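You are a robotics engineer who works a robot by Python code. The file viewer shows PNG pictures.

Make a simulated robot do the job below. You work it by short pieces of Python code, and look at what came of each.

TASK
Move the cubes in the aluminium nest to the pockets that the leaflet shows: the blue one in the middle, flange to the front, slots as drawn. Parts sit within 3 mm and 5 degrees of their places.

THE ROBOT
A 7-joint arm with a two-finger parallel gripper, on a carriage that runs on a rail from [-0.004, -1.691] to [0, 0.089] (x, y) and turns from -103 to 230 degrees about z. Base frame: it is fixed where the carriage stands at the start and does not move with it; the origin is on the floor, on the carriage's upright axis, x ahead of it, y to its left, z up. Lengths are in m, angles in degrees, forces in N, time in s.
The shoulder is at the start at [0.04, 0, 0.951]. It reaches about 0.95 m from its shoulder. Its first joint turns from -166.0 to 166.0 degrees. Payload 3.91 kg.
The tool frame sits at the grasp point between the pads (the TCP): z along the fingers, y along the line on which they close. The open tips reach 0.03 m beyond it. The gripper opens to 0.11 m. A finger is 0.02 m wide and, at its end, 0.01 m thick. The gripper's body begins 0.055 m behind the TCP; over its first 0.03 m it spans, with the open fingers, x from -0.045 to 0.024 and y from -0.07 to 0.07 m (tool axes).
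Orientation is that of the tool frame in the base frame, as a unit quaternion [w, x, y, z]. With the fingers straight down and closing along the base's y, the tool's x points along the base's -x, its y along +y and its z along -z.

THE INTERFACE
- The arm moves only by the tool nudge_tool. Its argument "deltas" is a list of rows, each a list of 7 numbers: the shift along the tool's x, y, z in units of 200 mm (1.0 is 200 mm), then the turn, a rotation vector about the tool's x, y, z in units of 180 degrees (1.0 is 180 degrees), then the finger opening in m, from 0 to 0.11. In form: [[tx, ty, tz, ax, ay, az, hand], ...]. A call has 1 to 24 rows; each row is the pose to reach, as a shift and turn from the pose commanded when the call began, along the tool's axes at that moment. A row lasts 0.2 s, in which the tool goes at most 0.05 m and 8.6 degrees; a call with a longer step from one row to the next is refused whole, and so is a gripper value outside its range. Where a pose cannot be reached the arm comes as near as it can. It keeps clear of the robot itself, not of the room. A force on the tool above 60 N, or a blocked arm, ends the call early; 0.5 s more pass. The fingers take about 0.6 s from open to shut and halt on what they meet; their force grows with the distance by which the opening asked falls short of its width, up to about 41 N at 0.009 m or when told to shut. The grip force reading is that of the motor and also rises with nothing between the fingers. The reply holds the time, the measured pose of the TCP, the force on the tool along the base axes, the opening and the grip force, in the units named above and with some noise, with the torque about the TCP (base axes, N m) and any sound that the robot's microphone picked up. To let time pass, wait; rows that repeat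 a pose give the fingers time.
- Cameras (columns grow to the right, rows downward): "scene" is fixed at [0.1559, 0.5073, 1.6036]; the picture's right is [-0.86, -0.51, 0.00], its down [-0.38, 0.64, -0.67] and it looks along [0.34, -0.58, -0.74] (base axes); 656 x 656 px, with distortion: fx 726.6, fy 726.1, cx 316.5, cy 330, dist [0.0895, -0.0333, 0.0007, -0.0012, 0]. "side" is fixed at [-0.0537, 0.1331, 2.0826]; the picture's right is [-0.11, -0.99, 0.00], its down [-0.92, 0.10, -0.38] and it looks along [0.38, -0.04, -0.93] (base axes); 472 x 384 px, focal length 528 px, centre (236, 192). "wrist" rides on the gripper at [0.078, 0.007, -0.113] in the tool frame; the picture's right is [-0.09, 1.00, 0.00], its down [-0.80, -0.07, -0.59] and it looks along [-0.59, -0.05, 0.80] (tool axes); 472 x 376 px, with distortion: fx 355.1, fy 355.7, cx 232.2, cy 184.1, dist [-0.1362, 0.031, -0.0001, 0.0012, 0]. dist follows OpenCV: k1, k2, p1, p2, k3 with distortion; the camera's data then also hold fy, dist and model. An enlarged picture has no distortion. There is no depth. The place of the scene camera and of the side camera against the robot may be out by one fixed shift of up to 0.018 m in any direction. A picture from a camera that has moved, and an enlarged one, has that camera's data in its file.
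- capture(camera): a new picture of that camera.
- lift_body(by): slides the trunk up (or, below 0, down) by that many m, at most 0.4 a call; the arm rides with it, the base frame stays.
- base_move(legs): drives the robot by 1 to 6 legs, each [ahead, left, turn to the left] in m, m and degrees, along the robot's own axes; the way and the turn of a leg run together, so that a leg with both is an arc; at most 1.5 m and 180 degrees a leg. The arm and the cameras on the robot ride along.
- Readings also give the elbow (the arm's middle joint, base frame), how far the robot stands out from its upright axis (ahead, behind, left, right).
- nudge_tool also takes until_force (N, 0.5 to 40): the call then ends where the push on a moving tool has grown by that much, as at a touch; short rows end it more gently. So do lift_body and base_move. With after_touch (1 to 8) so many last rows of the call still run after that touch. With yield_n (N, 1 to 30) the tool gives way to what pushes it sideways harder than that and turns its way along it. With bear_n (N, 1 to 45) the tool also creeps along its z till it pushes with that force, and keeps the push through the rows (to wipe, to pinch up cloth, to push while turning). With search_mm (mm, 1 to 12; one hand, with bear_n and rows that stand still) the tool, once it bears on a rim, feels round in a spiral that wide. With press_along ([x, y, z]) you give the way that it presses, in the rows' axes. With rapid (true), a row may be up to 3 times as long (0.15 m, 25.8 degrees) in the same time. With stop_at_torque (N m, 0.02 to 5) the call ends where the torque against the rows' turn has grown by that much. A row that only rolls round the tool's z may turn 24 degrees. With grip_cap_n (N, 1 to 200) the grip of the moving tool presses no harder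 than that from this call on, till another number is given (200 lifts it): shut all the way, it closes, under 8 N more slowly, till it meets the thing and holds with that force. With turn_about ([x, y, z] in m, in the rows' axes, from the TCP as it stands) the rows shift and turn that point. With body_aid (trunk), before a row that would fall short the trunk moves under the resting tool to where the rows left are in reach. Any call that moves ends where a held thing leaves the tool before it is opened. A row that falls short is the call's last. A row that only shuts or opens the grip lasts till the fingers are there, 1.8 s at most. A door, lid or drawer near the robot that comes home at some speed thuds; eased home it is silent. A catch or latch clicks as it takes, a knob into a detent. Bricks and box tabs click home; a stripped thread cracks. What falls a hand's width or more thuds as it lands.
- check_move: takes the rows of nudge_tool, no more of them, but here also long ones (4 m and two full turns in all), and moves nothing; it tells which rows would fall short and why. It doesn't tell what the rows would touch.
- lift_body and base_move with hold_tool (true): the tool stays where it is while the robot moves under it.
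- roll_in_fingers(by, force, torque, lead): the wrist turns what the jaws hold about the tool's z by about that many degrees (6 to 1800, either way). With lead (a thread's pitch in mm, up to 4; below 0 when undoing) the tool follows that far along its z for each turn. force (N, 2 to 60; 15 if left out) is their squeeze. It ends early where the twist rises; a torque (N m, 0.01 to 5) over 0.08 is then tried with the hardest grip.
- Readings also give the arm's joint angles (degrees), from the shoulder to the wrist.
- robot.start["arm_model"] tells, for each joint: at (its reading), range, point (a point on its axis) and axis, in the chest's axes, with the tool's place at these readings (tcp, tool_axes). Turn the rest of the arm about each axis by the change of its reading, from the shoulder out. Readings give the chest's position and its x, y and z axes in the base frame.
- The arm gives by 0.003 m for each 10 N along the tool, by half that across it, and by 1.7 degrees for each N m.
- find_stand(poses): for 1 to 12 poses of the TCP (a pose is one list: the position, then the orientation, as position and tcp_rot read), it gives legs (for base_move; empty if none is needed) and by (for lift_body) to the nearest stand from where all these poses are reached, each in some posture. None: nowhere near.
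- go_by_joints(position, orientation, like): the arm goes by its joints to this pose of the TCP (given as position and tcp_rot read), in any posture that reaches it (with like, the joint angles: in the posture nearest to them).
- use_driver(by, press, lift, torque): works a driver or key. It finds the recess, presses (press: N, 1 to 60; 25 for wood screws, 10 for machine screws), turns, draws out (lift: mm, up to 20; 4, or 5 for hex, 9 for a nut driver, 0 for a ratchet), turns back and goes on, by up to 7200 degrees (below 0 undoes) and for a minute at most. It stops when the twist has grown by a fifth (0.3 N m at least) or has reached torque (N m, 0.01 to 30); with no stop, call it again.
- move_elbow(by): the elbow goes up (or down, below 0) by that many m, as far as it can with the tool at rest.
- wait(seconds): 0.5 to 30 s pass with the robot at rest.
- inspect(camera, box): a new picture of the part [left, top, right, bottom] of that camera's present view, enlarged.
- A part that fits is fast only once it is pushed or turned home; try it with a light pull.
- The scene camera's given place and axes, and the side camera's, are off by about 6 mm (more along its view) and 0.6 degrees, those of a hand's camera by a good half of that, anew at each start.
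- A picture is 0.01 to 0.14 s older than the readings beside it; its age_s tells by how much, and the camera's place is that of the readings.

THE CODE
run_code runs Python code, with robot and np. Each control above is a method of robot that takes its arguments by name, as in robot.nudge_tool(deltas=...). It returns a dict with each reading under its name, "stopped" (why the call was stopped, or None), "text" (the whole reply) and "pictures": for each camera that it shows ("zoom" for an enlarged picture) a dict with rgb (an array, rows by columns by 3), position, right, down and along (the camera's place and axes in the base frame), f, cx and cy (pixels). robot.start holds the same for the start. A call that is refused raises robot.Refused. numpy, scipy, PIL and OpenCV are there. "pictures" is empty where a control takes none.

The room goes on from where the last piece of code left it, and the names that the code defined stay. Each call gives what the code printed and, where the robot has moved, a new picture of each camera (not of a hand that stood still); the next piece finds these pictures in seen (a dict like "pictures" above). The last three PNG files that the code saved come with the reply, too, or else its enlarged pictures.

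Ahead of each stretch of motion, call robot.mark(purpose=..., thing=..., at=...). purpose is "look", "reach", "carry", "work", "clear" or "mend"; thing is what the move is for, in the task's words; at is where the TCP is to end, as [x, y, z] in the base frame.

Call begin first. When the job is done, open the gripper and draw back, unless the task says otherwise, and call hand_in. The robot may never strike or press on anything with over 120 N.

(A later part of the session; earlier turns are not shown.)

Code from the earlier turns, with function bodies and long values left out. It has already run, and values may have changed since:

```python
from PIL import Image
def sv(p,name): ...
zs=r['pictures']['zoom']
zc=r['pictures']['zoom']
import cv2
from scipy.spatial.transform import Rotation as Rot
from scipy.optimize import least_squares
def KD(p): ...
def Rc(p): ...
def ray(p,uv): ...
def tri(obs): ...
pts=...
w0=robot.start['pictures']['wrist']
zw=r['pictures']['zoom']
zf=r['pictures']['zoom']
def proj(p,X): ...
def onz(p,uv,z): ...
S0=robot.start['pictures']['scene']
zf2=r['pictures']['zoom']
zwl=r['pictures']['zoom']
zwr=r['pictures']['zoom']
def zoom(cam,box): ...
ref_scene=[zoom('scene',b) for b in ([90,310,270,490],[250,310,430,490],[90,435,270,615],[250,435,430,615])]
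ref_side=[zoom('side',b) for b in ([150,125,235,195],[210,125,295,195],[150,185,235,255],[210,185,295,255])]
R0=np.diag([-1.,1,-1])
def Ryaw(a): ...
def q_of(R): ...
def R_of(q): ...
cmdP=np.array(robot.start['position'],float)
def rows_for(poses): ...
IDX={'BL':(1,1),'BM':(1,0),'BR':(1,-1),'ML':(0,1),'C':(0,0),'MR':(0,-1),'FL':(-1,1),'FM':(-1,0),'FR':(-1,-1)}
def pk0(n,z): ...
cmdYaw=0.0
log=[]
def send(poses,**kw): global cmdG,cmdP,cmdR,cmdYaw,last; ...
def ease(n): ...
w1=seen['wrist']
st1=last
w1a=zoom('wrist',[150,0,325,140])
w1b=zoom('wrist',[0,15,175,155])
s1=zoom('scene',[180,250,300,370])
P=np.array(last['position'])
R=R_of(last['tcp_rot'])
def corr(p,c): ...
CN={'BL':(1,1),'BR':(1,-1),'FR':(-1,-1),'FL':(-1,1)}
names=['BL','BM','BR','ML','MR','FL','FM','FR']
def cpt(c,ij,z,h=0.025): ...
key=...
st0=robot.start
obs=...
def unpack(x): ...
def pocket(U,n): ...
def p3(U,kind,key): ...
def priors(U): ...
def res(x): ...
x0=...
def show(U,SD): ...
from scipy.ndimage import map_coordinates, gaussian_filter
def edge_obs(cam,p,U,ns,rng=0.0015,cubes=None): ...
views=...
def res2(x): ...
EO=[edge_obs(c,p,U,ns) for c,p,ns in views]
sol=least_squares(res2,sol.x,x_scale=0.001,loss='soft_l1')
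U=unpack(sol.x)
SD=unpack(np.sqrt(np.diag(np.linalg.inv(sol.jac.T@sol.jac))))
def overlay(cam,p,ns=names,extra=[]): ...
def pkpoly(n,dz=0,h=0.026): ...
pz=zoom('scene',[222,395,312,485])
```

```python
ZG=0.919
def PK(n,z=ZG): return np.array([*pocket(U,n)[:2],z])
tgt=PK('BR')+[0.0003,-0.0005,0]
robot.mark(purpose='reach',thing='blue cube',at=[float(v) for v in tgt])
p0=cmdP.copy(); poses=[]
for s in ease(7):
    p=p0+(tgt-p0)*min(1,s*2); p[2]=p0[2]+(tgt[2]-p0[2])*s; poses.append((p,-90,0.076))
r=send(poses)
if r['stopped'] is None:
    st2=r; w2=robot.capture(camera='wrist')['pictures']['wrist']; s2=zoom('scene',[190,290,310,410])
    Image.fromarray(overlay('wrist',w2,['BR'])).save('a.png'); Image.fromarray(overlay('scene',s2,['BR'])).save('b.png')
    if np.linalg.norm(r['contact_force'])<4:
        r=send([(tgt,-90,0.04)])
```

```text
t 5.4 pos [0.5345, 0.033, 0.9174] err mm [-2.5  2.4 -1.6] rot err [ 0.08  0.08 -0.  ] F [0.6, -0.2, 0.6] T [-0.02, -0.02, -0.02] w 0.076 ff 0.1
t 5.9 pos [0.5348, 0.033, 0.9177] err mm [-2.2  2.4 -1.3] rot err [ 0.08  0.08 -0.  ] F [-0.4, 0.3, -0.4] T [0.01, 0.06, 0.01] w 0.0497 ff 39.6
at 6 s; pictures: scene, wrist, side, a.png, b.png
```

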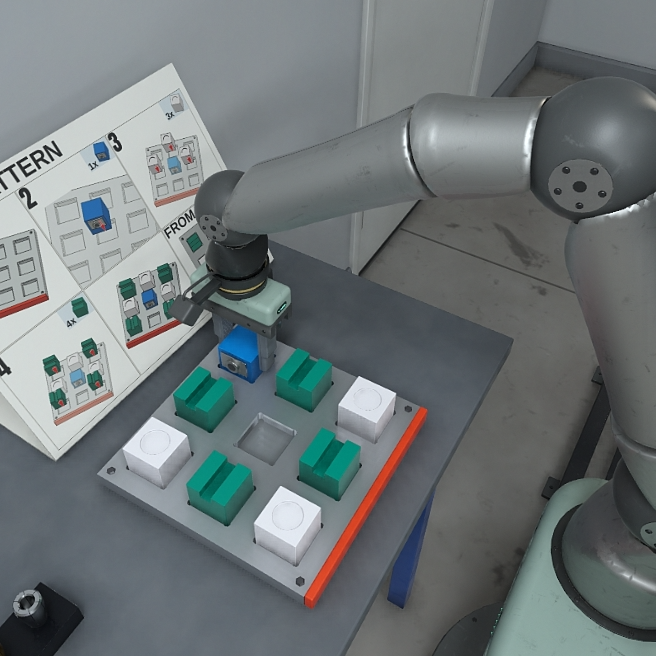

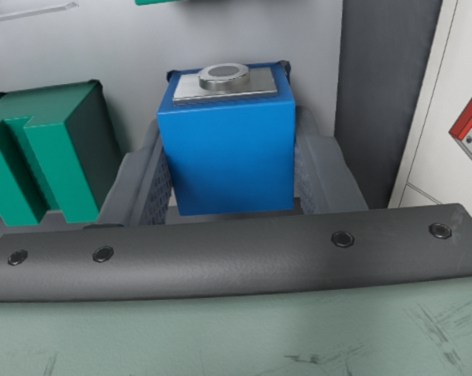

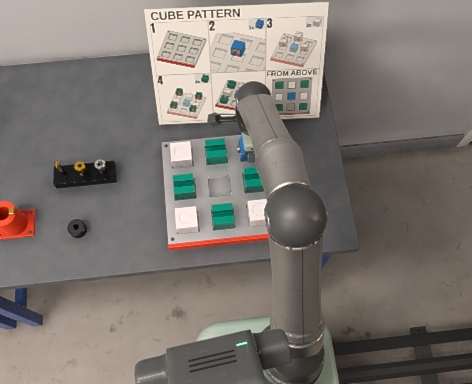

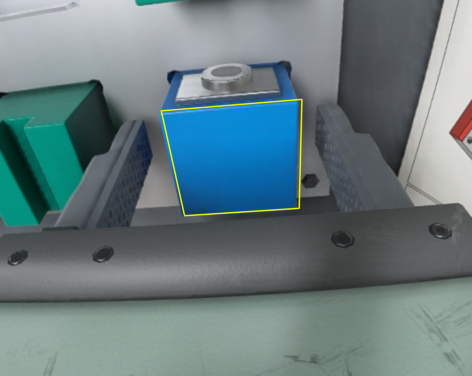

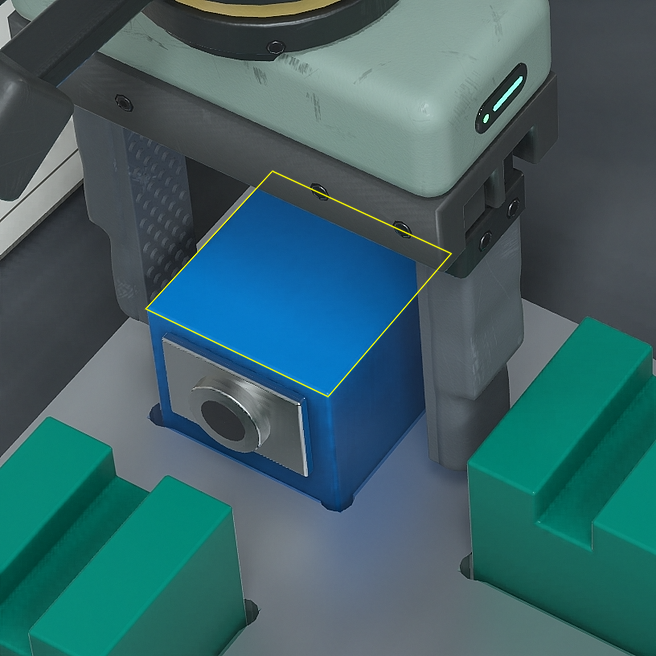

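```python
for r in log: print(r['text']); print()
for i in range(4):
    r=robot.capture(camera='wrist'); p=r['pictures']['wrist']; print(p['position'],p['along'],p['right'])
print(r['text'])
w3=p; st3=last
w3a=zoom('wrist',[120,45,340,220]); w3b=zoom('wrist',[0,65,200,230]); s3=zoom('scene',[190,290,310,410])
Image.fromarray(overlay('wrist',w3a,['BR'])).save('a.png'); Image.fromarray(overlay('wrist',w3b,['MR'])).save('b.png'); Image.fromarray(overlay('scene',s3,['BR'])).save('c.png')
```

```text
time: 3.6
position: [0.5405, 0.0309, 0.9999]
tcp_rot: [-0.001, 0.708, 0.707, 0.0]
contact_force: [-0.1, -0.3, -0.3]
torque: [-0.01, 0.01, 0.01]
gripper_width: 0.076
finger_force: 0.0
joint angles: [-3.3, 17.8, 0.3, 93.6, 0.0, 68.6, 93.7]
elbow: [0.191, 0.0067, 1.3]
joints allow a turn about the tool's z of: [80.0, -320.0]
trunk travel left (down, up): [-0.396, 0.194]
robot x, y, heading: [0.0, -0.0043, 0.1]
stands out: [0.596, 0.209, 0.299, 1.901]
chest position: [-0.0004, -0.0006, 0.9505]
chest axes: [[1.0, 0.0, -0.0001], [0.0, 1.0, 0.0], [0.0001, 0.0, 1.0]]

time: 5.4
position: [0.5345, 0.033, 0.9174]
tcp_rot: [-0.001, 0.707, 0.707, 0.0]
contact_force: [0.6, -0.2, 0.6]
torque: [-0.02, -0.02, -0.02]
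gripper_width: 0.076
finger_force: 0.1
joint angles: [-3.6, 21.6, 0.0, 101.8, 0.1, 56.7, 93.5]
elbow: [0.2141, 0.0091, 1.2938]
joints allow a turn about the tool's z of: [130.0, -320.0]
trunk travel left (down, up): [-0.396, 0.194]
robot x, y, heading: [0.0, -0.0043, 0.1]
stands out: [0.591, 0.209, 0.299, 1.901]
chest position: [-0.0004, -0.0006, 0.9505]
chest axes: [[1.0, 0.0, -0.0001], [0.0, 1.0, 0.0], [0.0001, 0.0, 1.0]]

time: 5.9
position: [0.5348, 0.033, 0.9177]
tcp_rot: [-0.001, 0.707, 0.707, 0.0]
contact_force: [-0.4, 0.3, -0.4]
mean force: [0.38, 0.11, -0.03]
torque: [0.01, 0.06, 0.01]
gripper_width: 0.0497
finger_force: 39.6
joint angles: [-3.6, 21.6, 0.0, 101.7, 0.1, 56.7, 93.5]
elbow: [0.2141, 0.0091, 1.2938]
joints allow a turn about the tool's z of: [130.0, -320.0]
trunk travel left (down, up): [-0.396, 0.194]
robot x, y, heading: [0.0, -0.0043, 0.1]
stands out: [0.591, 0.209, 0.299, 1.901]
chest position: [-0.0005, -0.0006, 0.9505]
chest axes: [[1.0, 0.0, 0.0], [0.0, 1.0, 0.0], [0.0, 0.0, 1.0]]

[0.5421 0.1097 1.0304] [-0.055  -0.5912 -0.8046] [ 0.9961 -0.0882 -0.0032]
[0.5421 0.1097 1.0304] [-0.055  -0.5912 -0.8046] [ 0.9961 -0.0882 -0.0032]
[0.5421 0.1097 1.0304] [-0.055  -0.5912 -0.8046] [ 0.9961 -0.0882 -0.0032]
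[0.5421 0.1097 1.0304] [-0.055  -0.5912 -0.8046] [ 0.9961 -0.0882 -0.0032]
taken
at 6 s; pictures: a.png, b.png, c.png
```

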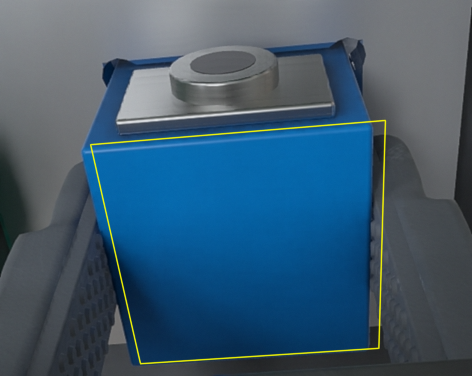

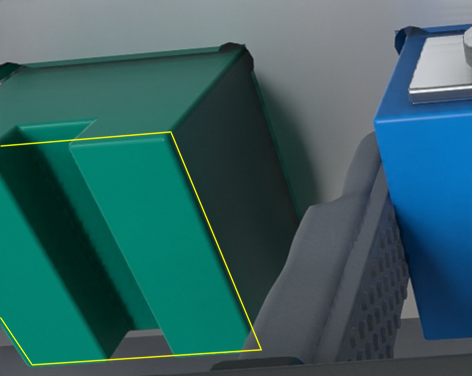

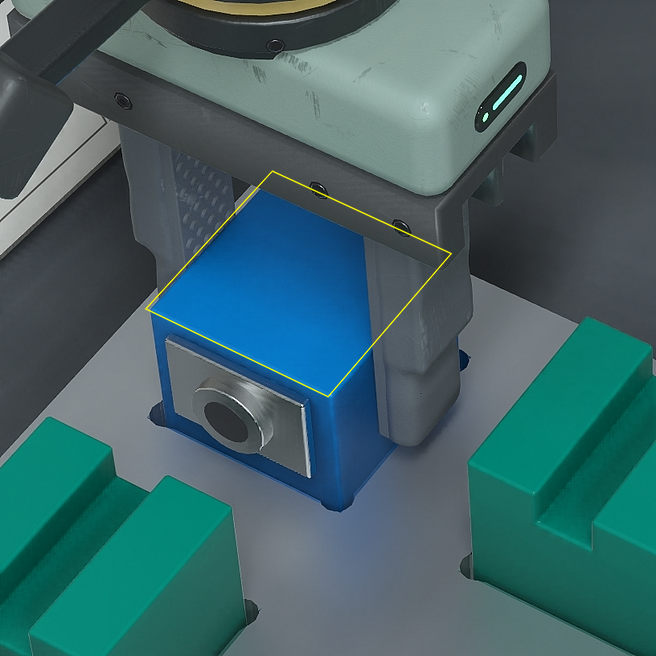

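```python
AM=robot.start['arm_model']
def fk(st):
    q=np.array(st['joint angles'])-AM['at']; p=np.array(AM['tcp']); R=np.array(AM['tool_axes']).T
    for i in range(6,-1,-1):
        a=np.array(AM['axis'][i]);a=a/np.linalg.norm(a);M=Rot.from_rotvec(a*q[i],degrees=True).as_matrix();o=np.array(AM['point'][i]); p=o+M@(p-o);R=M@R
    return p+st['chest position'],R
for st,w in [(st0,w0),(st1,w1),(st2,w2),(st3,w3),(st3,seen['wrist'])]:
    R=R_of(st['tcp_rot']); p,Rf=fk(st)
    print(st['position'],'fk',p.round(4),'cam',w['position'],'cam in tool',(R.T@(w['position']-st['position'])).round(4),(Rf.T@(w['position']-p)).round(4),(R.T@w['along']).round(4),(R.T@w['right']).round(4))
# true hand shift between s2 and s3, on the gripper body
def shift(a,b,box):
    l,t,r,bb=box; A=cv2.cvtColor(a['rgb'][t:bb,l:r],cv2.COLOR_RGB2GRAY).astype(np.float32);B=cv2.cvtColor(b['rgb'][t:bb,l:r],cv2.COLOR_RGB2GRAY).astype(np.float32)
    return cv2.findTransformECC(A,B,np.eye(2,3,dtype=np.float32),cv2.MOTION_TRANSLATION)[1][:,2]
print('hand',shift(s2,s3,(280,40,560,200)),'cube',shift(s2,s3,(180,360,300,450)),'green',shift(s2,s3,(480,400,650,600)), 'px/mm',s2['f']/0.92/1000)
print('wrist green',shift(w2,w3,(5,75,110,190)),'blue',shift(w2,w3,(180,60,270,105)))
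```

```text
[0.4256, -0.233, 1.2] fk [ 0.4245 -0.2333  1.1979] cam [ 0.3454 -0.2262  1.3103] cam in tool [ 0.0802  0.0066 -0.1103] [ 0.0793  0.0073 -0.1123] [-0.5936 -0.0511  0.8031] [-0.0883  0.9961 -0.0019]
[0.5405, 0.0309, 0.9999] fk [0.5397 0.0307 0.9996] cam [0.548  0.1104 1.112 ] cam in tool [ 0.0797  0.0072 -0.112 ] [ 0.0799  0.0082 -0.1123] [-0.5926 -0.0516  0.8038] [-0.0875  0.9962 -0.0005]
[0.5345, 0.033, 0.9174] fk [0.5345 0.0309 0.9183] cam [0.5419 0.1098 1.0302] cam in tool [ 0.077   0.0072 -0.1127] [ 0.079   0.0072 -0.1118] [-0.5924 -0.054   0.8038] [-0.088   0.9961  0.002 ]
[0.5348, 0.033, 0.9177] fk [0.5351 0.031  0.9188] cam [0.5421 0.1097 1.0304] cam in tool [ 0.0769  0.0071 -0.1126] [ 0.0789  0.0071 -0.1114] [-0.5923 -0.0539  0.8038] [-0.0882  0.9961  0.0017]
[0.5348, 0.033, 0.9177] fk [0.5351 0.031  0.9188] cam [0.5421 0.1097 1.0304] cam in tool [ 0.0769  0.0071 -0.1126] [ 0.0789  0.0071 -0.1114] [-0.5923 -0.0539  0.8038] [-0.0882  0.9961  0.0017]
hand [-0.5716019 -1.4311103] cube [2.9707797 1.2749928] green [0.5919036  0.56704307] px/mm 4.320760869565217
wrist green [-0.3804034  -0.20417002] blue [-2.9913058  -0.13018733]
at 6 s; pictures: none, as the robot has not moved
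```

```python
CT=np.array([0.0792,0.0074,-0.1120]); RCT=R0.T@Rc(w0).T   # camera in tool
def tool_from(w):
    R=Rc(w).T@RCT.T; return np.array(w['position'])-R@CT,R
def now():
    w=robot.capture(camera='wrist')['pictures']['wrist']; p,R=tool_from(w); return p,R,w
for w in (w0,w1,w2,w3): print(tool_from(w)[0].round(4))
pg,Rg=tool_from(w3); off=Rg.T@(np.array([*U['cubes']['BR'][:2],U['zt']])-pg); off[1]=0; print('cube top in tool',off)
def arch(p1,yaw1,H,rad,g,step=0.028,zrot0=None,zrot1=None,n=None):
    p0=cmdP.copy(); p1=np.array(p1,float); a=np.array([*p0[:2],H]); b=np.array([*p1[:2],H]); D=np.linalg.norm(b-a); d=(b-a)/D; Z=np.array([0,0,1.])
    rh=min(rad,D/2); t=np.linspace(0,1,30)[:,None]; bz=lambda A,B,C:(1-t)**2*A+2*t*(1-t)*B+t*t*C
    P_=np.vstack([p0,bz(a-Z*min(rad,H-p0[2]),a,a+d*rh),bz(b-d*rh,b,b-Z*min(rad,H-p1[2])),p1])
    L=np.r_[0,np.cumsum(np.linalg.norm(np.diff(P_,axis=0),axis=1)+1e-9)]
    n=n or int(np.ceil(L[-1]/step))+2; dy=yaw1-cmdYaw
    while True:
        k=np.arange(n); v=np.minimum(1,np.minimum((k+1)/2.6,(n-k)/3.0)); s=np.cumsum(v)/v.sum()*L[-1]
        Q=np.stack([np.interp(s,L,P_[:,i]) for i in range(3)],1)
        if abs(dy)<1: Y=np.full(n,float(yaw1)); break
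        sp=np.r_[0,s[:-1]]; ok=np.where((sp>=zrot0-p0[2])&(L[-1]-s>=zrot1-p1[2]))[0]; m=len(ok); j=np.arange(m)
        wv=np.zeros(n); wv[ok]=np.minimum(1,np.minimum((j+1)/1.7,(m-j)/1.7))
        if m and abs(dy)/wv.sum()<=8.5: Y=cmdYaw+dy*np.cumsum(wv)/wv.sum(); break
        n+=1
    assert n<=24,n
    return [(Q[i],float(Y[i]),g) for i in range(n)]
tgt=PK('C',ZG+0.020)
poses=arch(tgt,0,ZG+0.078,0.04,0.04,zrot0=ZG+0.02,zrot1=ZG+0.024)
for p in poses: print(p[0].round(4),round(p[1],1))
robot.mark(purpose='carry',thing='blue cube',at=[float(v) for v in PK('C')])
r=send(poses)
p,R,w4=now(); st4=r; print(p.round(4),fk(r)[0].round(4),'cube bottom',(p+R@(off+[0,0,0.05])).round(4),'pocket',PK('C'),Rot.from_matrix(R@R0.T).as_rotvec(degrees=True))
s4=zoom('scene',[200,350,330,480]); w4a=zoom('wrist',[120,30,340,205])
held=[p+R@(off+[i*0.025,j*0.025,0.05]) for i,j in CN.values()]; heldt=[p+R@(off+[i*0.025,j*0.025,0]) for i,j in CN.values()]
Image.fromarray(overlay('scene',s4,[],[pkpoly('C',-0.0012,0.0275),held,heldt])).save('a.png'); Image.fromarray(overlay('wrist',w4,['ML','MR','FM'],[pkpoly('C',-0.0012,0.0275)])).save('b.png'); sv(w4a,'c.png')
```

```text
[ 0.4246 -0.2336  1.1983]
[0.5405 0.0315 0.9998]
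[0.5342 0.0309 0.918 ]
[0.5344 0.0308 0.9182]
cube top in tool [0.00030867 0.         0.00114138]
[0.537  0.0306 0.9257] -90.0
[0.537  0.0306 0.939 ] -90.0
[0.537  0.0306 0.9563] -85.3
[0.5355 0.0322 0.9735] -77.2
[0.5291 0.0385 0.9881] -69.2
[0.5183 0.0494 0.9956] -61.1
[0.5061 0.0616 0.997 ] -53.1
[0.4938 0.0739 0.997 ] -45.0
[0.4816 0.0862 0.997 ] -36.9
[0.4694 0.0984 0.9956] -28.9
[0.4585 0.1093 0.9881] -20.8
[0.4522 0.1156 0.9735] -12.8
[0.4506 0.1172 0.9563] -4.7
[0.4506 0.1172 0.9448] 0.0
[0.4506 0.1172 0.939 ] 0.0
t 9.2 pos [0.4518, 0.1174, 0.9385] err mm [ 1.2  0.2 -0.5] rot err [0.   0.11 0.11] F [-0.3, 0.4, -1.8] T [0.01, 0.01, 0.02] w 0.0497 ff 39.2
[0.4514 0.1165 0.9395] [0.4511 0.1156 0.9386] cube bottom [0.4509 0.1165 0.8884] pocket [0.45064412 0.11715323 0.919     ] [ 0.05323695  0.19231865 -0.01956291]
at 9 s; pictures: scene, wrist, side, a.png, b.png, c.png
```

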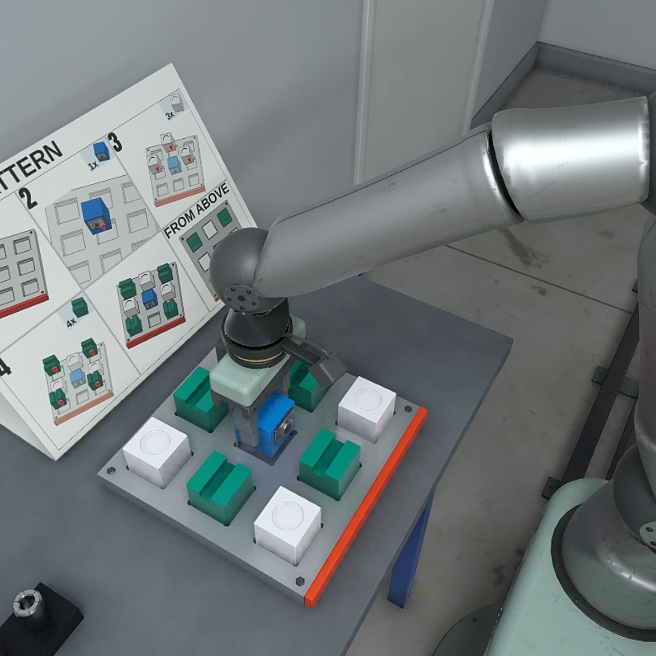

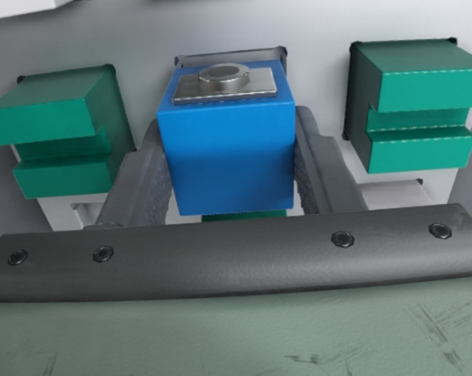

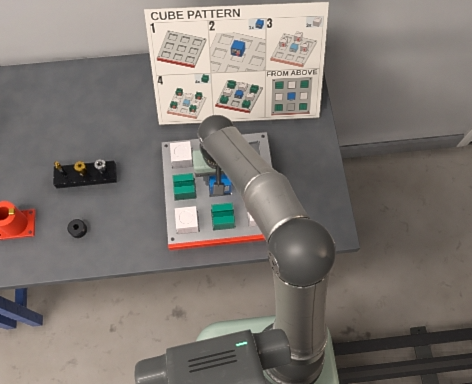

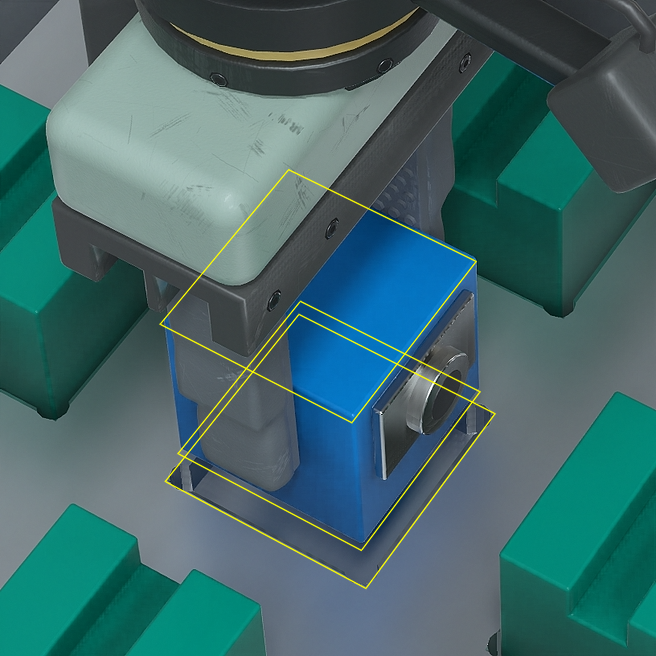

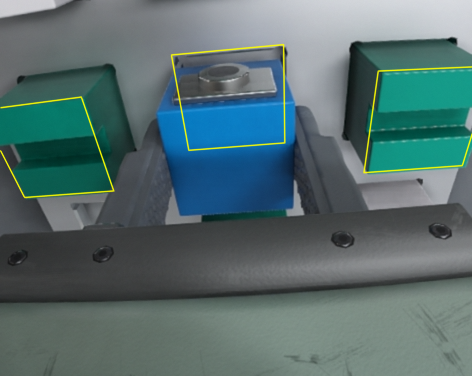

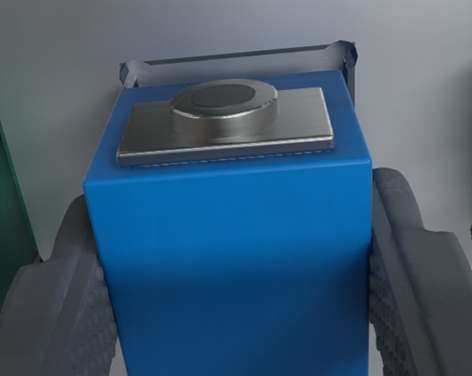

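```python
q=corr(w4a,U['wrist'])
a,b=[onz(q,uv,0.879) for uv in [(120,63),(354,41)]]; print('pocket front',a.round(4),b.round(4),((a+b)/2).round(4))
a,b=[onz(q,uv,0.8884) for uv in [(124,88),(343,69)]]; print('cube bottom front',a.round(4),b.round(4),((a+b)/2).round(4))
a,b=[onz(q,uv,0.9384) for uv in [(82,184),(372,161)]]; print('cube top front',a.round(4),b.round(4),((a+b)/2).round(4))
q=corr(s4,U['scene'])
print([onz(q,uv,0.9384).round(4) for uv in [(355,418),(478,259)]],[onz(q,uv,0.8884).round(4) for uv in [(364,545),(182,450)]])
def fit_cube(cam,p,c0,z,rng=0.0025):
    V=dict(U); V['zt']=z; c=np.array(c0,float); q=corr(p,U[cam])
    for it in range(2):
        E=edge_obs(cam,p,V,['x'],rng if it==0 else 0.0012,{'x':c})
        f=lambda c_:np.r_[[np.dot(proj(q,cpt(c_,e[1],z,U['h']))[0]-e[2],e[3])/e[4]/(0.0002 if e[5] else 0.0004) for e in E],(c_-c0)/[0.004,0.004,0.02]]
        c=least_squares(f,c,x_scale=0.001,loss='soft_l1').x
    return c,len(E)
for n in ('ML','MR'):
    c,k=fit_cube('wrist',w4,U['cubes'][n],U['zt']); print(n,(c-U['cubes'][n]).round(4),k)
print(fit_cube('wrist',w4,[0.451,0.1165,0],0.9384),fit_cube('wrist',w4a,[0.451,0.1165,0],0.9384))
```

```text
pocket front [0.4244 0.0913 0.879 ] [0.4244 0.1459 0.879 ] [0.4244 0.1186 0.879 ]
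cube bottom front [0.4274 0.0929 0.8884] [0.4276 0.1423 0.8884] [0.4275 0.1176 0.8884]
cube top front [0.4273 0.0921 0.9384] [0.4276 0.1416 0.9384] [0.4275 0.1169 0.9384]
[array([0.4261, 0.1401, 0.9384]), array([0.426 , 0.0907, 0.9384])] [array([0.4261, 0.1401, 0.8884]), array([0.4755, 0.1403, 0.8884])]
ML [0.001  0.0021 0.0004] 5
MR [ 0.0008  0.0009 -0.0013] 6
(array([ 0.45154884,  0.11672331, -0.00755703]), 8) (array([ 0.4521295 ,  0.11652694, -0.0211835 ]), 4)
at 9 s; pictures: none, as the robot has not moved
```

```python
def lower(dxy,dz,g=0.04):
    p0=cmdP.copy(); poses=[]
    for k in range(1,5):
        poses.append((p0+[dxy[0],dxy[1],dz*k/4],cmdYaw,g))
    return send(poses,until_force=8)
r=lower([-0.0005,0.0015],-0.0223); print(r['text'])
p,R,w5=now(); print(p.round(4),fk(r)[0].round(4))
s5=zoom('scene',[200,350,330,480])
Image.fromarray(overlay('scene',s5,[],[pkpoly('C',U['zt']-U['zn'],0.025)])).save('a.png')
```

```text
STOPPED stopped in row 4: the force on the tool changed by as much as was asked; the commanded pose now lies on the row's line, as far along as the tool got
t 10.9 pos [0.4497, 0.1175, 0.9183] err mm [-0.4 -1.2  1.6] rot err [-0.23  0.   -0.23] F [-0.4, -0.8, 0.3] T [-0.07, -0.01, 0.04] w 0.0497 ff 39.4
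time: 10.9
position: [0.4497, 0.1175, 0.9183]
tcp_rot: [0.0, 0.002, 1.0, -0.002]
contact_force: [-0.4, -0.8, 0.3]
torque: [-0.07, -0.01, 0.04]
gripper_width: 0.0497
finger_force: 39.4
joint angles: [-3.7, 12.9, 14.1, 115.1, -4.1, 52.6, 20.1]
elbow: [0.1612, 0.0162, 1.3113]
joints allow a turn about the tool's z of: [160.0, -250.0]
trunk travel left (down, up): [-0.396, 0.194]
robot x, y, heading: [0.0, -0.0043, 0.1]
stands out: [0.506, 0.209, 0.299, 1.901]
chest position: [-0.0005, -0.0006, 0.9504]
chest axes: [[1.0, 0.0, 0.0], [0.0, 1.0, 0.0], [0.0, 0.0, 1.0]]
stopped in row 4: the force on the tool changed by as much as was asked; the commanded pose now lies on the row's line, as far along as the tool got
[0.4517 0.1192 0.9183] [0.4497 0.1181 0.9181]
at 11 s; pictures: scene, wrist, side, a.png
```

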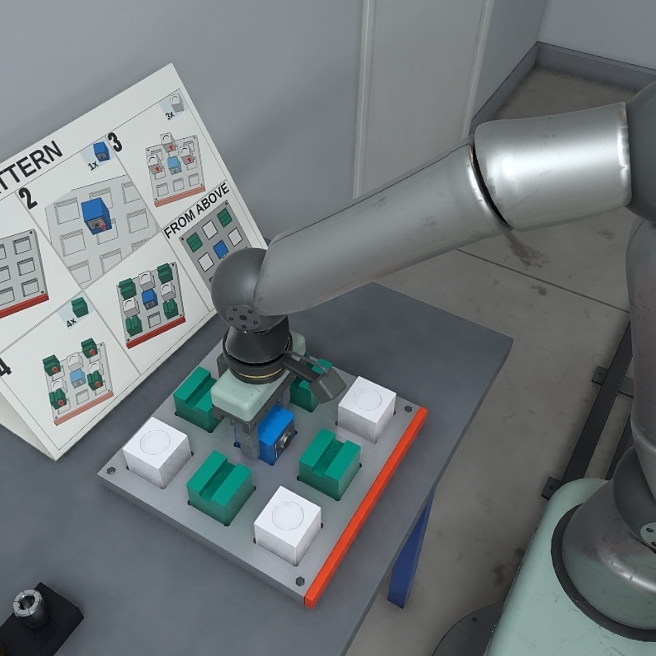

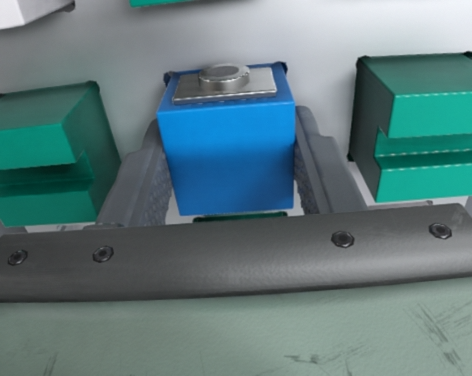

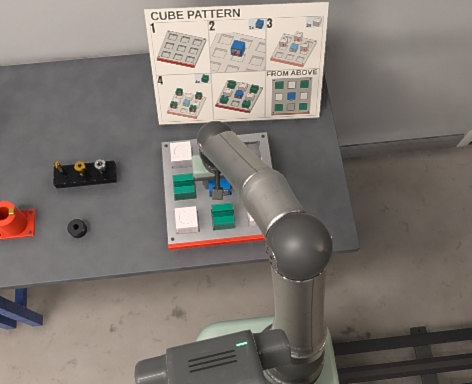

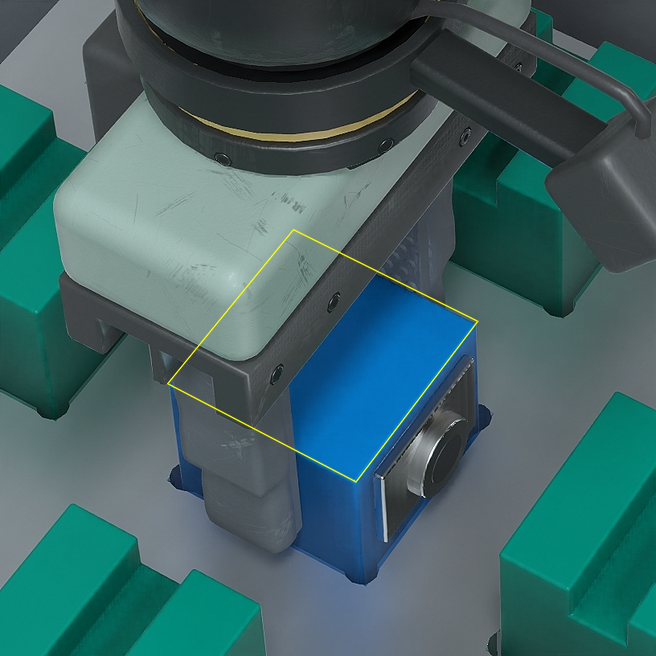

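```python
cmdP=np.array([*(PK('C')[:2]+[-0.0005,0.0015]),0.9180]); cmdYaw=0.0; cmdR=Ryaw(0)
GO=0.072; GC=0.04; ZG=0.9185; BIAS=np.array([0,0.001,0])
fl=lambda v:[round(float(a),4) for a in v]
def est(r):
    p,R,w=now(); return 0.5*fk(r)[0]+0.25*p+0.25*np.array(r['position']),w
def synth(w,P=None,R=None):
    P=cmdP if P is None else P; R=cmdR if R is None else R
    q=dict(w); q['position']=P+R@CT; q['right'],q['down'],q['along']=(R@RCT).T; return q
def release(thing):
    robot.mark(purpose='clear',thing=thing,at=fl(cmdP)); return send([(cmdP.copy(),cmdYaw,GO)])
def pick(n,yaw,thing,H=0.975,rad=0.028,d=(0,0,0)):
    global zgrasp,inhand
    t=PK(n,ZG)+BIAS+d; robot.mark(purpose='reach',thing=thing,at=fl(t))
    r=send(arch(t,yaw,H,rad,GO,zrot0=0.955,zrot1=0.955))
    assert r['stopped'] is None and np.linalg.norm(r['contact_force'])<4
    p,w=est(r); c,k=fit_cube('wrist',synth(w),[*cmdP[:2],0],U['zt']); print('est-cmd',((p-cmdP)*1e3).round(1),'cube-cmd mm',((c[:2]-cmdP[:2])*1e3).round(1),'deg',np.degrees(c[2]).round(1),k)
    r=send([(cmdP.copy(),cmdYaw,GC)]); assert 0.046<r['gripper_width']<0.052
    p2,w=est(r); zgrasp=(p[2]+p2[2])/2; c,k=fit_cube('wrist',synth(w),[*cmdP[:2],0],U['zt']); inhand=cmdR.T@np.r_[c[:2]-cmdP[:2],0]; print('in hand (tool) mm',(inhand*1e3).round(1),k,'z',zgrasp.round(4))
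    return w
def carry(n,yaw,thing,lift,rad):
    o=Ryaw(yaw)@[np.clip(inhand[0],-0.003,0.003),0,0]
    t=PK(n,ZG+0.020)+BIAS-o; robot.mark(purpose='carry',thing=thing,at=fl([*t[:2],ZG]))
    r=send(arch(t,yaw,ZG+lift,rad,GC,step=0.024,zrot0=ZG+0.02,zrot1=ZG+0.024)); assert r['stopped'] is None
def look(n,nb=[]):
    global wz,sz
    p,w=est(last); print('est-cmd',((p-cmdP)*1e3).round(1),'est-pocket',((p-PK(n,zgrasp))*1e3).round(1))
    zt=U['zt']+p[2]-zgrasp; P=np.r_[cmdP[:2],p[2]]; ws=synth(w,P)
    c,k=fit_cube('wrist',ws,[*(cmdP+cmdR@inhand)[:2],0],zt); print('held - pocket (cmd frame)',((c[:2]-PK(n)[:2])*1e3).round(1),k)
    for m in nb:
        c2,k=fit_cube('wrist',ws,[*PK(m)[:2],0],U['zt']); print(' neighbour',m,((c2[:2]-PK(m)[:2])*1e3).round(1),k)
    u,v=proj(corr(S0,U['scene']),PK(n,0.90))[0]; sz=zoom('scene',[u-60,v-60,u+60,v+60])
    wz=synth(zoom('wrist',[140,20,320,163]),P)
    dz=zt-U['zn']
    Image.fromarray(overlay('scene',sz,[],[pkpoly(n,dz,0.025),pkpoly(n,dz-0.05,0.025)])).save('a.png'); sv(wz,'b.png')
release('blue cube')
wg=pick('BM',0,'green cube'); sv(wg,'c.png')
carry('BR',0,'green cube',0.04,0.02); look('BR',['BM','MR'][1:])
```

```text
t 11.4 pos [0.4497, 0.1176, 0.9183] err mm [-0.4 -1.1  0.3] rot err [-0.23  0.   -0.23] F [1.0, 1.2, 0.1] T [0.03, -0.02, 0.0] w 0.0716 ff 0.1
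t 13.6 pos [0.5366, 0.1194, 0.9175] err mm [-0.1  1.2 -1. ] rot err [ 0.11 -0.23  0.  ] F [1.0, -0.3, -0.2] T [-0.04, -0.02, -0.02] w 0.0716 ff 0.0
est-cmd [ 0.  -0.  -0.6] cube-cmd mm [ 0.3 -0.6] deg 0.1 8
t 14.2 pos [0.5368, 0.1178, 0.9185] err mm [ 0.1 -0.4  0. ] rot err [ 0.   -0.23  0.  ] F [-1.0, 0.3, 0.2] T [-0.02, -0.03, 0.01] w 0.0497 ff 40.6
in hand (tool) mm [-1.3  0.2  0. ] 8 z 0.9178
t 16.2 pos [0.5348, 0.0316, 0.9379] err mm [-0.6 -0.5 -0.6] rot err [ 0.11 -0.23  0.  ] F [0.1, 0.1, -1.5] T [-0.01, -0.03, 0.02] w 0.0498 ff 41.4
est-cmd [-1.3 -0.5 -0.9] est-pocket [-2.6  0.5 19.8]
held - pocket (cmd frame) [-0.5  1.3] 8
 neighbour MR [0. 0.] 0
at 16 s; pictures: scene, wrist, side, c.png, a.png, b.png
```

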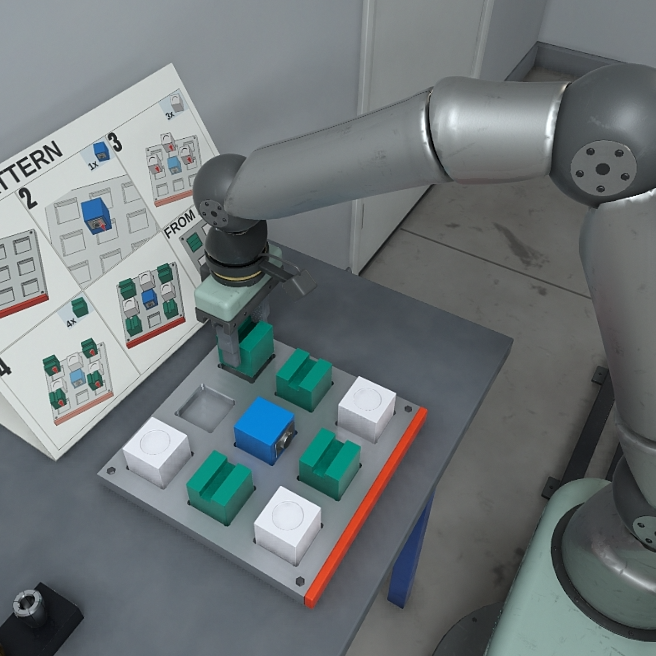

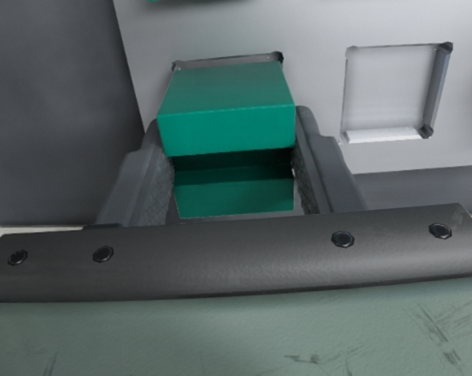

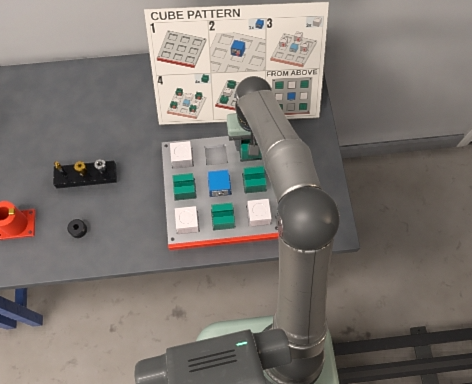

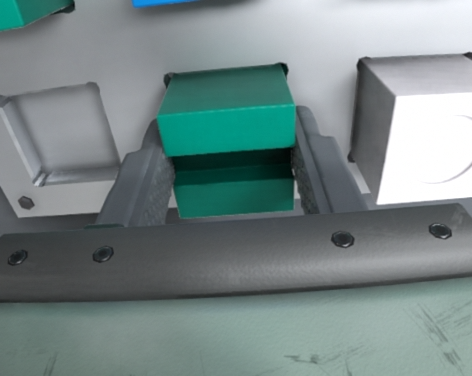

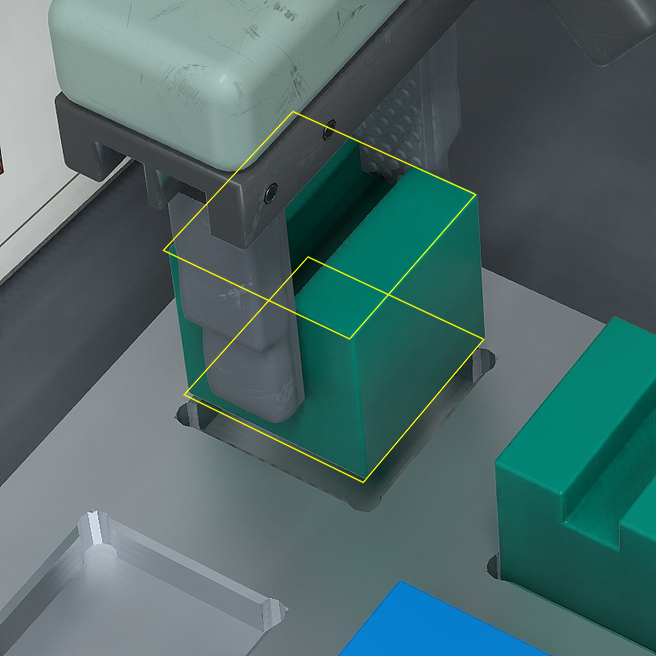

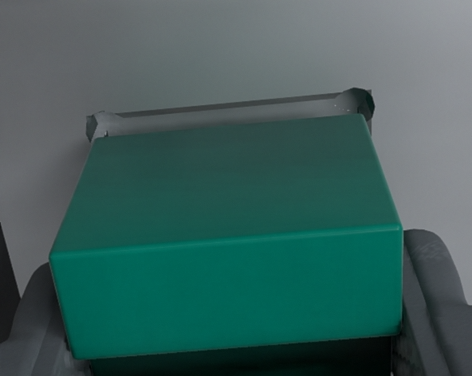

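```python
def rel(pk,cb):
    p,w=est(last); q=corr(wz,U['wrist']); zb=U['zt']-0.05+p[2]-zgrasp; tx=cmdR[:,0]
    a=np.mean([onz(q,uv,0.879) for uv in pk],0)-0.0273*tx; b=np.mean([onz(q,uv,zb) for uv in cb],0)-0.0249*tx
    d=(a-b)[:2]; print('correction mm',(d*1e3).round(1)); return d
def seat(dxy):
    global cmdP,cmdR
    assert np.abs(dxy).max()<0.003
    p,w=est(last); p0=cmdP.copy(); dz=zgrasp-p[2]-0.0015
    r=lower(dxy,dz); p2,w=est(r); print('height over pick mm',((p2[2]-zgrasp)*1e3).round(1))
    if r['stopped']:
        f=np.clip((p2[2]-p0[2])/dz,0,1); cmdP=p0+f*np.r_[dxy,dz]; cmdR=Ryaw(cmdYaw)
    assert abs(p2[2]-zgrasp)<0.002,'not seated'
d=rel([(86,116),(371,89)],[(94,138),(362,113)])
seat((d+[0.0008,0.0006])/2); release('green cube')
wg=pick('BL',0,'white cube',H=0.98,rad=0.03); sv(wg,'c.png')
carry('BM',0,'white cube',0.04,0.02); look('BM',['BR'])
```

```text
correction mm [0.6 0.1]
t 17.4 pos [0.5365, 0.033, 0.9178] err mm [0.4 0.5 0.6] rot err [ 0.11 -0.23  0.  ] F [-0.3, -0.6, 0.1] T [-0.01, -0.01, 0.0] w 0.0498 ff 40.9
height over pick mm -0.2
t 18.0 pos [0.5364, 0.033, 0.9177] err mm [0.3 0.5 0.5] rot err [ 0.   -0.23  0.  ] F [0.2, 0.5, -0.4] T [-0.01, 0.01, 0.02] w 0.0719 ff 0.0
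t 20.8 pos [0.5359, 0.2059, 0.9194] err mm [-0.8  1.7  0.9] rot err [ 0.   -0.11  0.  ] F [-0.5, 0.0, -0.1] T [0.02, 0.02, 0.01] w 0.0719 ff 0.2
est-cmd [-1.5  1.1  0.7] cube-cmd mm [ 1.  -1.7] deg 0.1 8
t 21.3 pos [0.5348, 0.2056, 0.9203] err mm [-1.9  1.4  1.8] rot err [ 0.   -0.23  0.  ] F [-0.2, -2.8, 0.5] T [-0.04, -0.02, -0.01] w 0.0495 ff 40.3
in hand (tool) mm [-0.8  0.6  0. ] 8 z 0.9195
t 23.2 pos [0.5332, 0.12, 0.9389] err mm [-2.7  1.8  0.4] rot err [ 0.   -0.11  0.  ] F [0.1, 0.8, -0.8] T [0.0, -0.01, -0.02] w 0.0495 ff 40.5
est-cmd [-2.1  0.6  0.6] est-pocket [-2.9  1.6 19.6]
held - pocket (cmd frame) [0.7 1.3] 8
 neighbour BR [-0.   1.3] 3
at 23 s; pictures: scene, wrist, side, c.png, a.png, b.png
```

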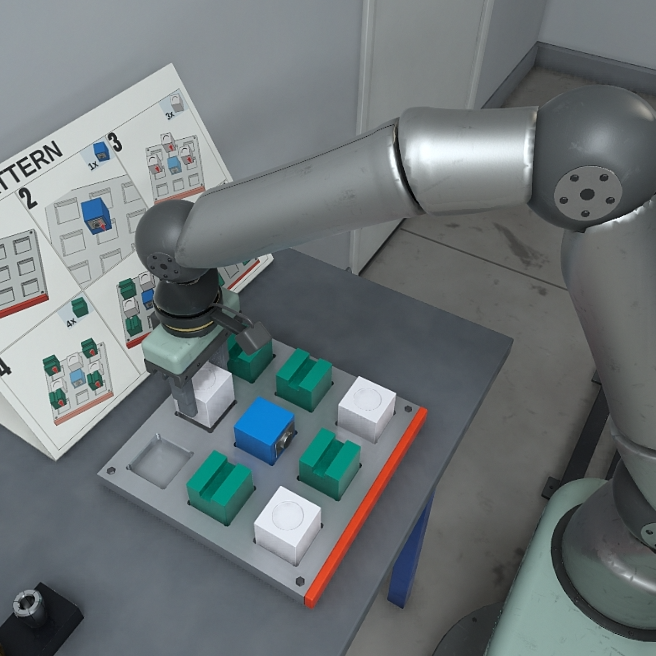

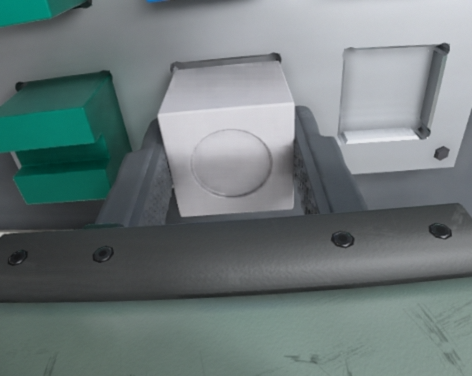

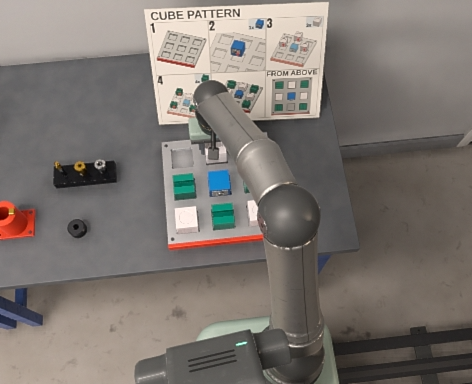

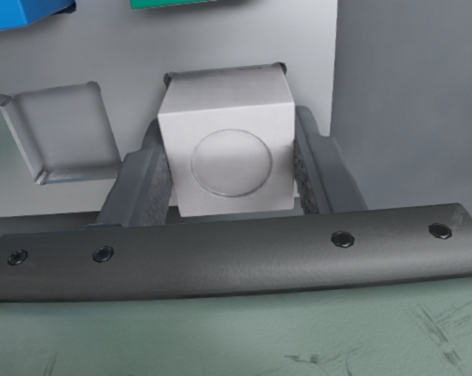

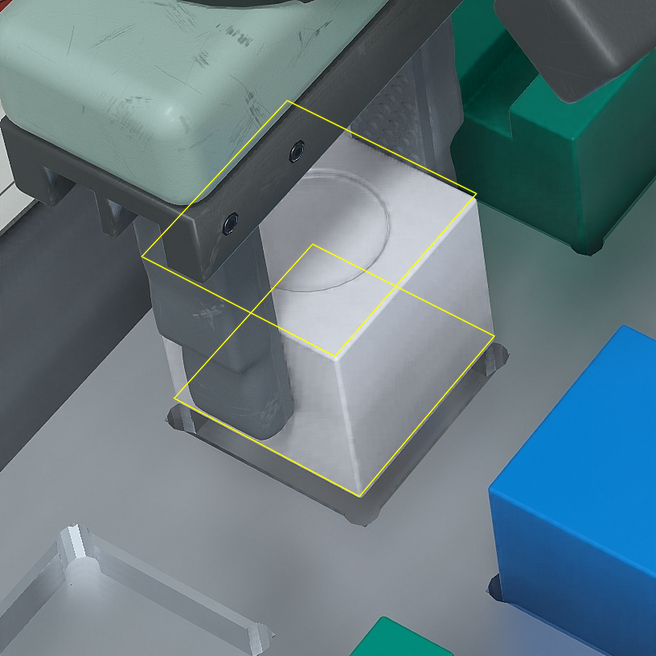

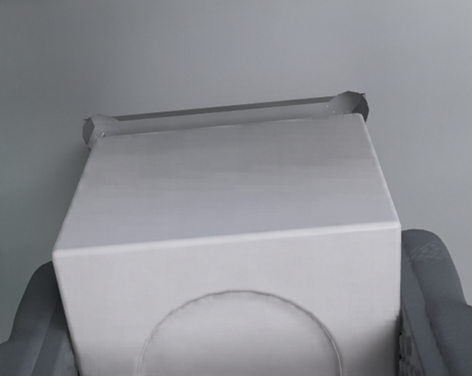

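```python
d=rel([(82,119),(365,92)],[(98,137),(361,113)])
seat(d*0.7); release('white cube')
BIAS=np.array([0.0006,0.0005,0])
wg=pick('ML',0,'green cube',H=0.98,rad=0.03,d=(0,-0.0007,0)); sv(wg,'c.png')
carry('BL',0,'green cube',0.04,0.02); look('BL',['BM'])
```

```text
correction mm [ 1.  -1.2]
t 24.5 pos [0.5353, 0.1186, 0.92] err mm [-1.3  1.2  2.6] rot err [ 0.11 -0.23  0.  ] F [-0.6, -0.8, 3.0] T [0.0, 0.03, 0.04] w 0.0495 ff 40.0
height over pick mm 0.3
t 25.9 pos [0.5353, 0.1186, 0.9199] err mm [-1.3  1.2  2.5] rot err [ 0.11 -0.23  0.  ] F [0.0, -0.4, 0.3] T [0.02, 0.01, 0.01] w 0.0716 ff 0.1
t 28.4 pos [0.4506, 0.2044, 0.9181] err mm [-0.6  1.4 -0.4] rot err [ 0.   -0.23  0.  ] F [-0.2, 0.2, -0.7] T [-0.03, -0.01, -0.01] w 0.0716 ff 0.2
est-cmd [-1.4  1.4 -0.9] cube-cmd mm [ 1.  -0.6] deg 0.1 8
t 28.9 pos [0.4508, 0.2043, 0.9181] err mm [-0.4  1.3 -0.4] rot err [ 0.   -0.23  0.  ] F [0.1, -0.7, 0.7] T [0.01, 0.01, 0.03] w 0.0497 ff 40.8
in hand (tool) mm [-0.8  0.2  0. ] 8 z 0.9176
t 30.9 pos [0.5365, 0.2052, 0.9407] err mm [0.1 1.5 2.2] rot err [ 0.11 -0.23  0.  ] F [0.1, 0.2, -0.5] T [0.02, 0.0, 0.03] w 0.0498 ff 41.1
est-cmd [-0.3  0.6  2. ] est-pocket [-0.5  1.1 22.9]
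held - pocket (cmd frame) [-0.2  0.7] 8
 neighbour BM [ 2.3 -0.9] 6
at 31 s; pictures: scene, wrist, side, c.png, a.png, b.png
```

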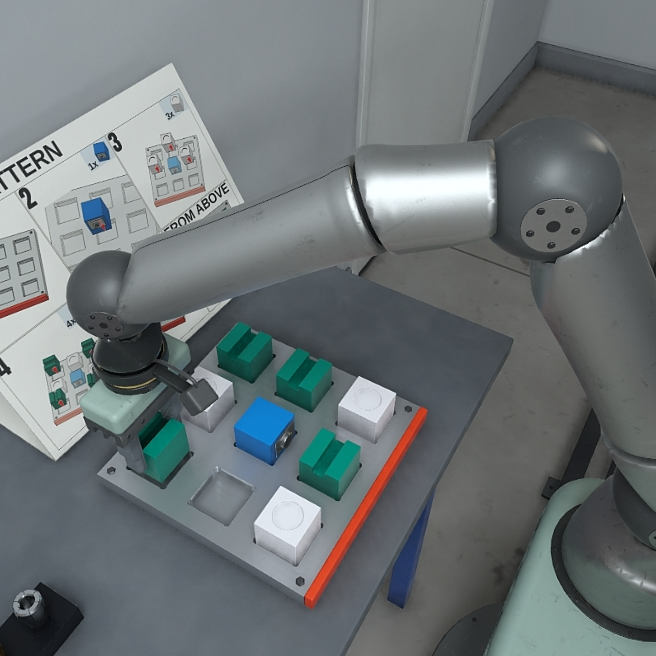

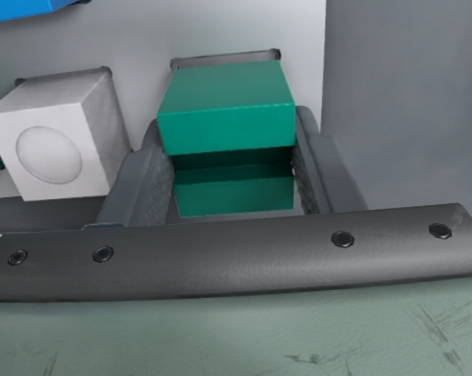

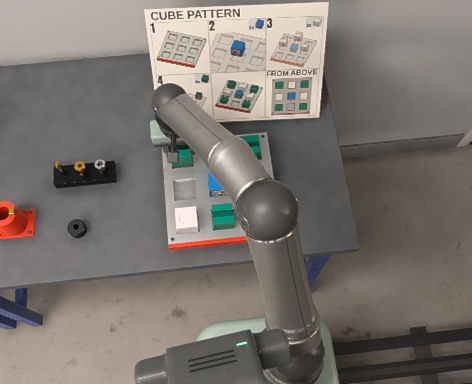

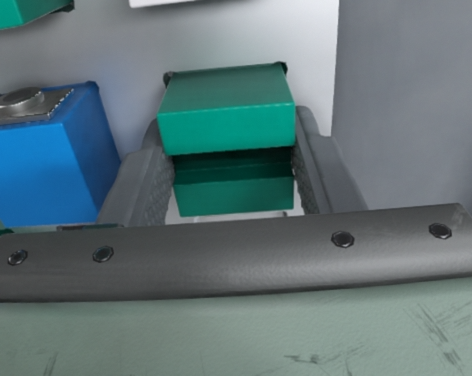

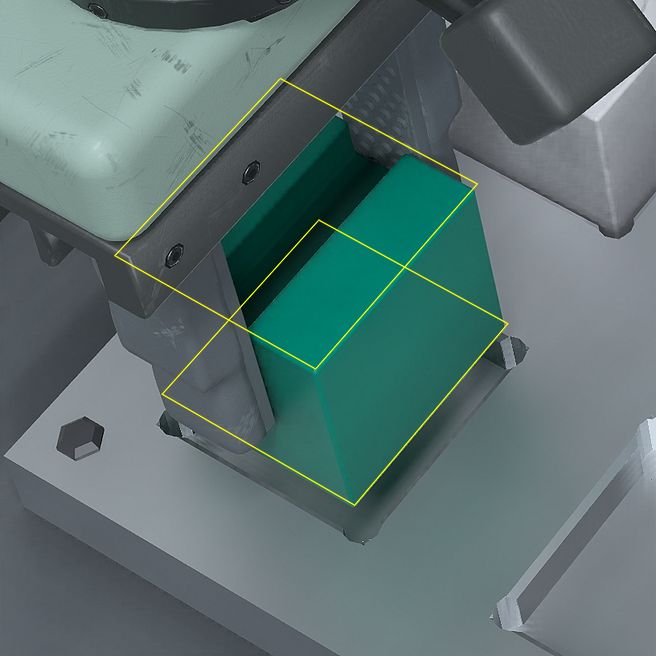

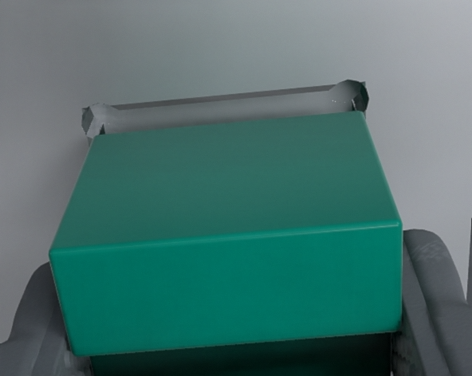

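```python
d=rel([(81,108),(364,82)],[(94,135),(362,110)])
seat(d*0.6); release('green cube')
wg=pick('FL',0,'white cube',H=0.98,rad=0.03,d=(0,-0.0005,0)); sv(wg,'c.png')
carry('ML',0,'white cube',0.04,0.02); look('ML',['C'])
```

```text
correction mm [ 0.6 -1.1]
t 32.1 pos [0.5372, 0.205, 0.9185] err mm [0.4 1.9 4.4] rot err [ 0.11 -0.23  0.  ] F [1.4, 0.5, 5.0] T [0.01, 0.05, -0.02] w 0.0498 ff 41.1
height over pick mm 0.7
t 33.1 pos [0.5372, 0.205, 0.9185] err mm [0.4 1.9 4.4] rot err [ 0.11 -0.23  0.  ] F [0.1, -0.3, 0.3] T [0.01, 0.01, -0.04] w 0.0717 ff 0.1
t 35.9 pos [0.3641, 0.2036, 0.9179] err mm [-1.1  0.4 -0.6] rot err [ 0.11 -0.11  0.  ] F [-0.7, -0.3, -0.4] T [-0.02, 0.03, -0.03] w 0.0717 ff 0.0
est-cmd [-2.1 -0.6 -1.1] cube-cmd mm [2.1 1.5] deg 0.2 7
t 36.7 pos [0.3639, 0.204, 0.9181] err mm [-1.3  0.8 -0.4] rot err [ 0.11 -0.23  0.  ] F [-0.2, 0.9, 0.6] T [-0.01, 0.0, 0.0] w 0.0496 ff 40.1
in hand (tool) mm [-2.   0.4  0. ] 7 z 0.9176
t 38.6 pos [0.4481, 0.2052, 0.9415] err mm [-1.1  1.5  3. ] rot err [ 0.11 -0.11  0.  ] F [0.7, 0.6, -2.2] T [-0.03, 0.02, 0.02] w 0.0496 ff 40.5
est-cmd [-0.5  1.2  2.2] est-pocket [-1.9  1.7 23.1]
held - pocket (cmd frame) [0.2 0.8] 8
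 neighbour C [0.7 0.3] 6
at 39 s; pictures: scene, wrist, side, c.png, a.png, b.png
```

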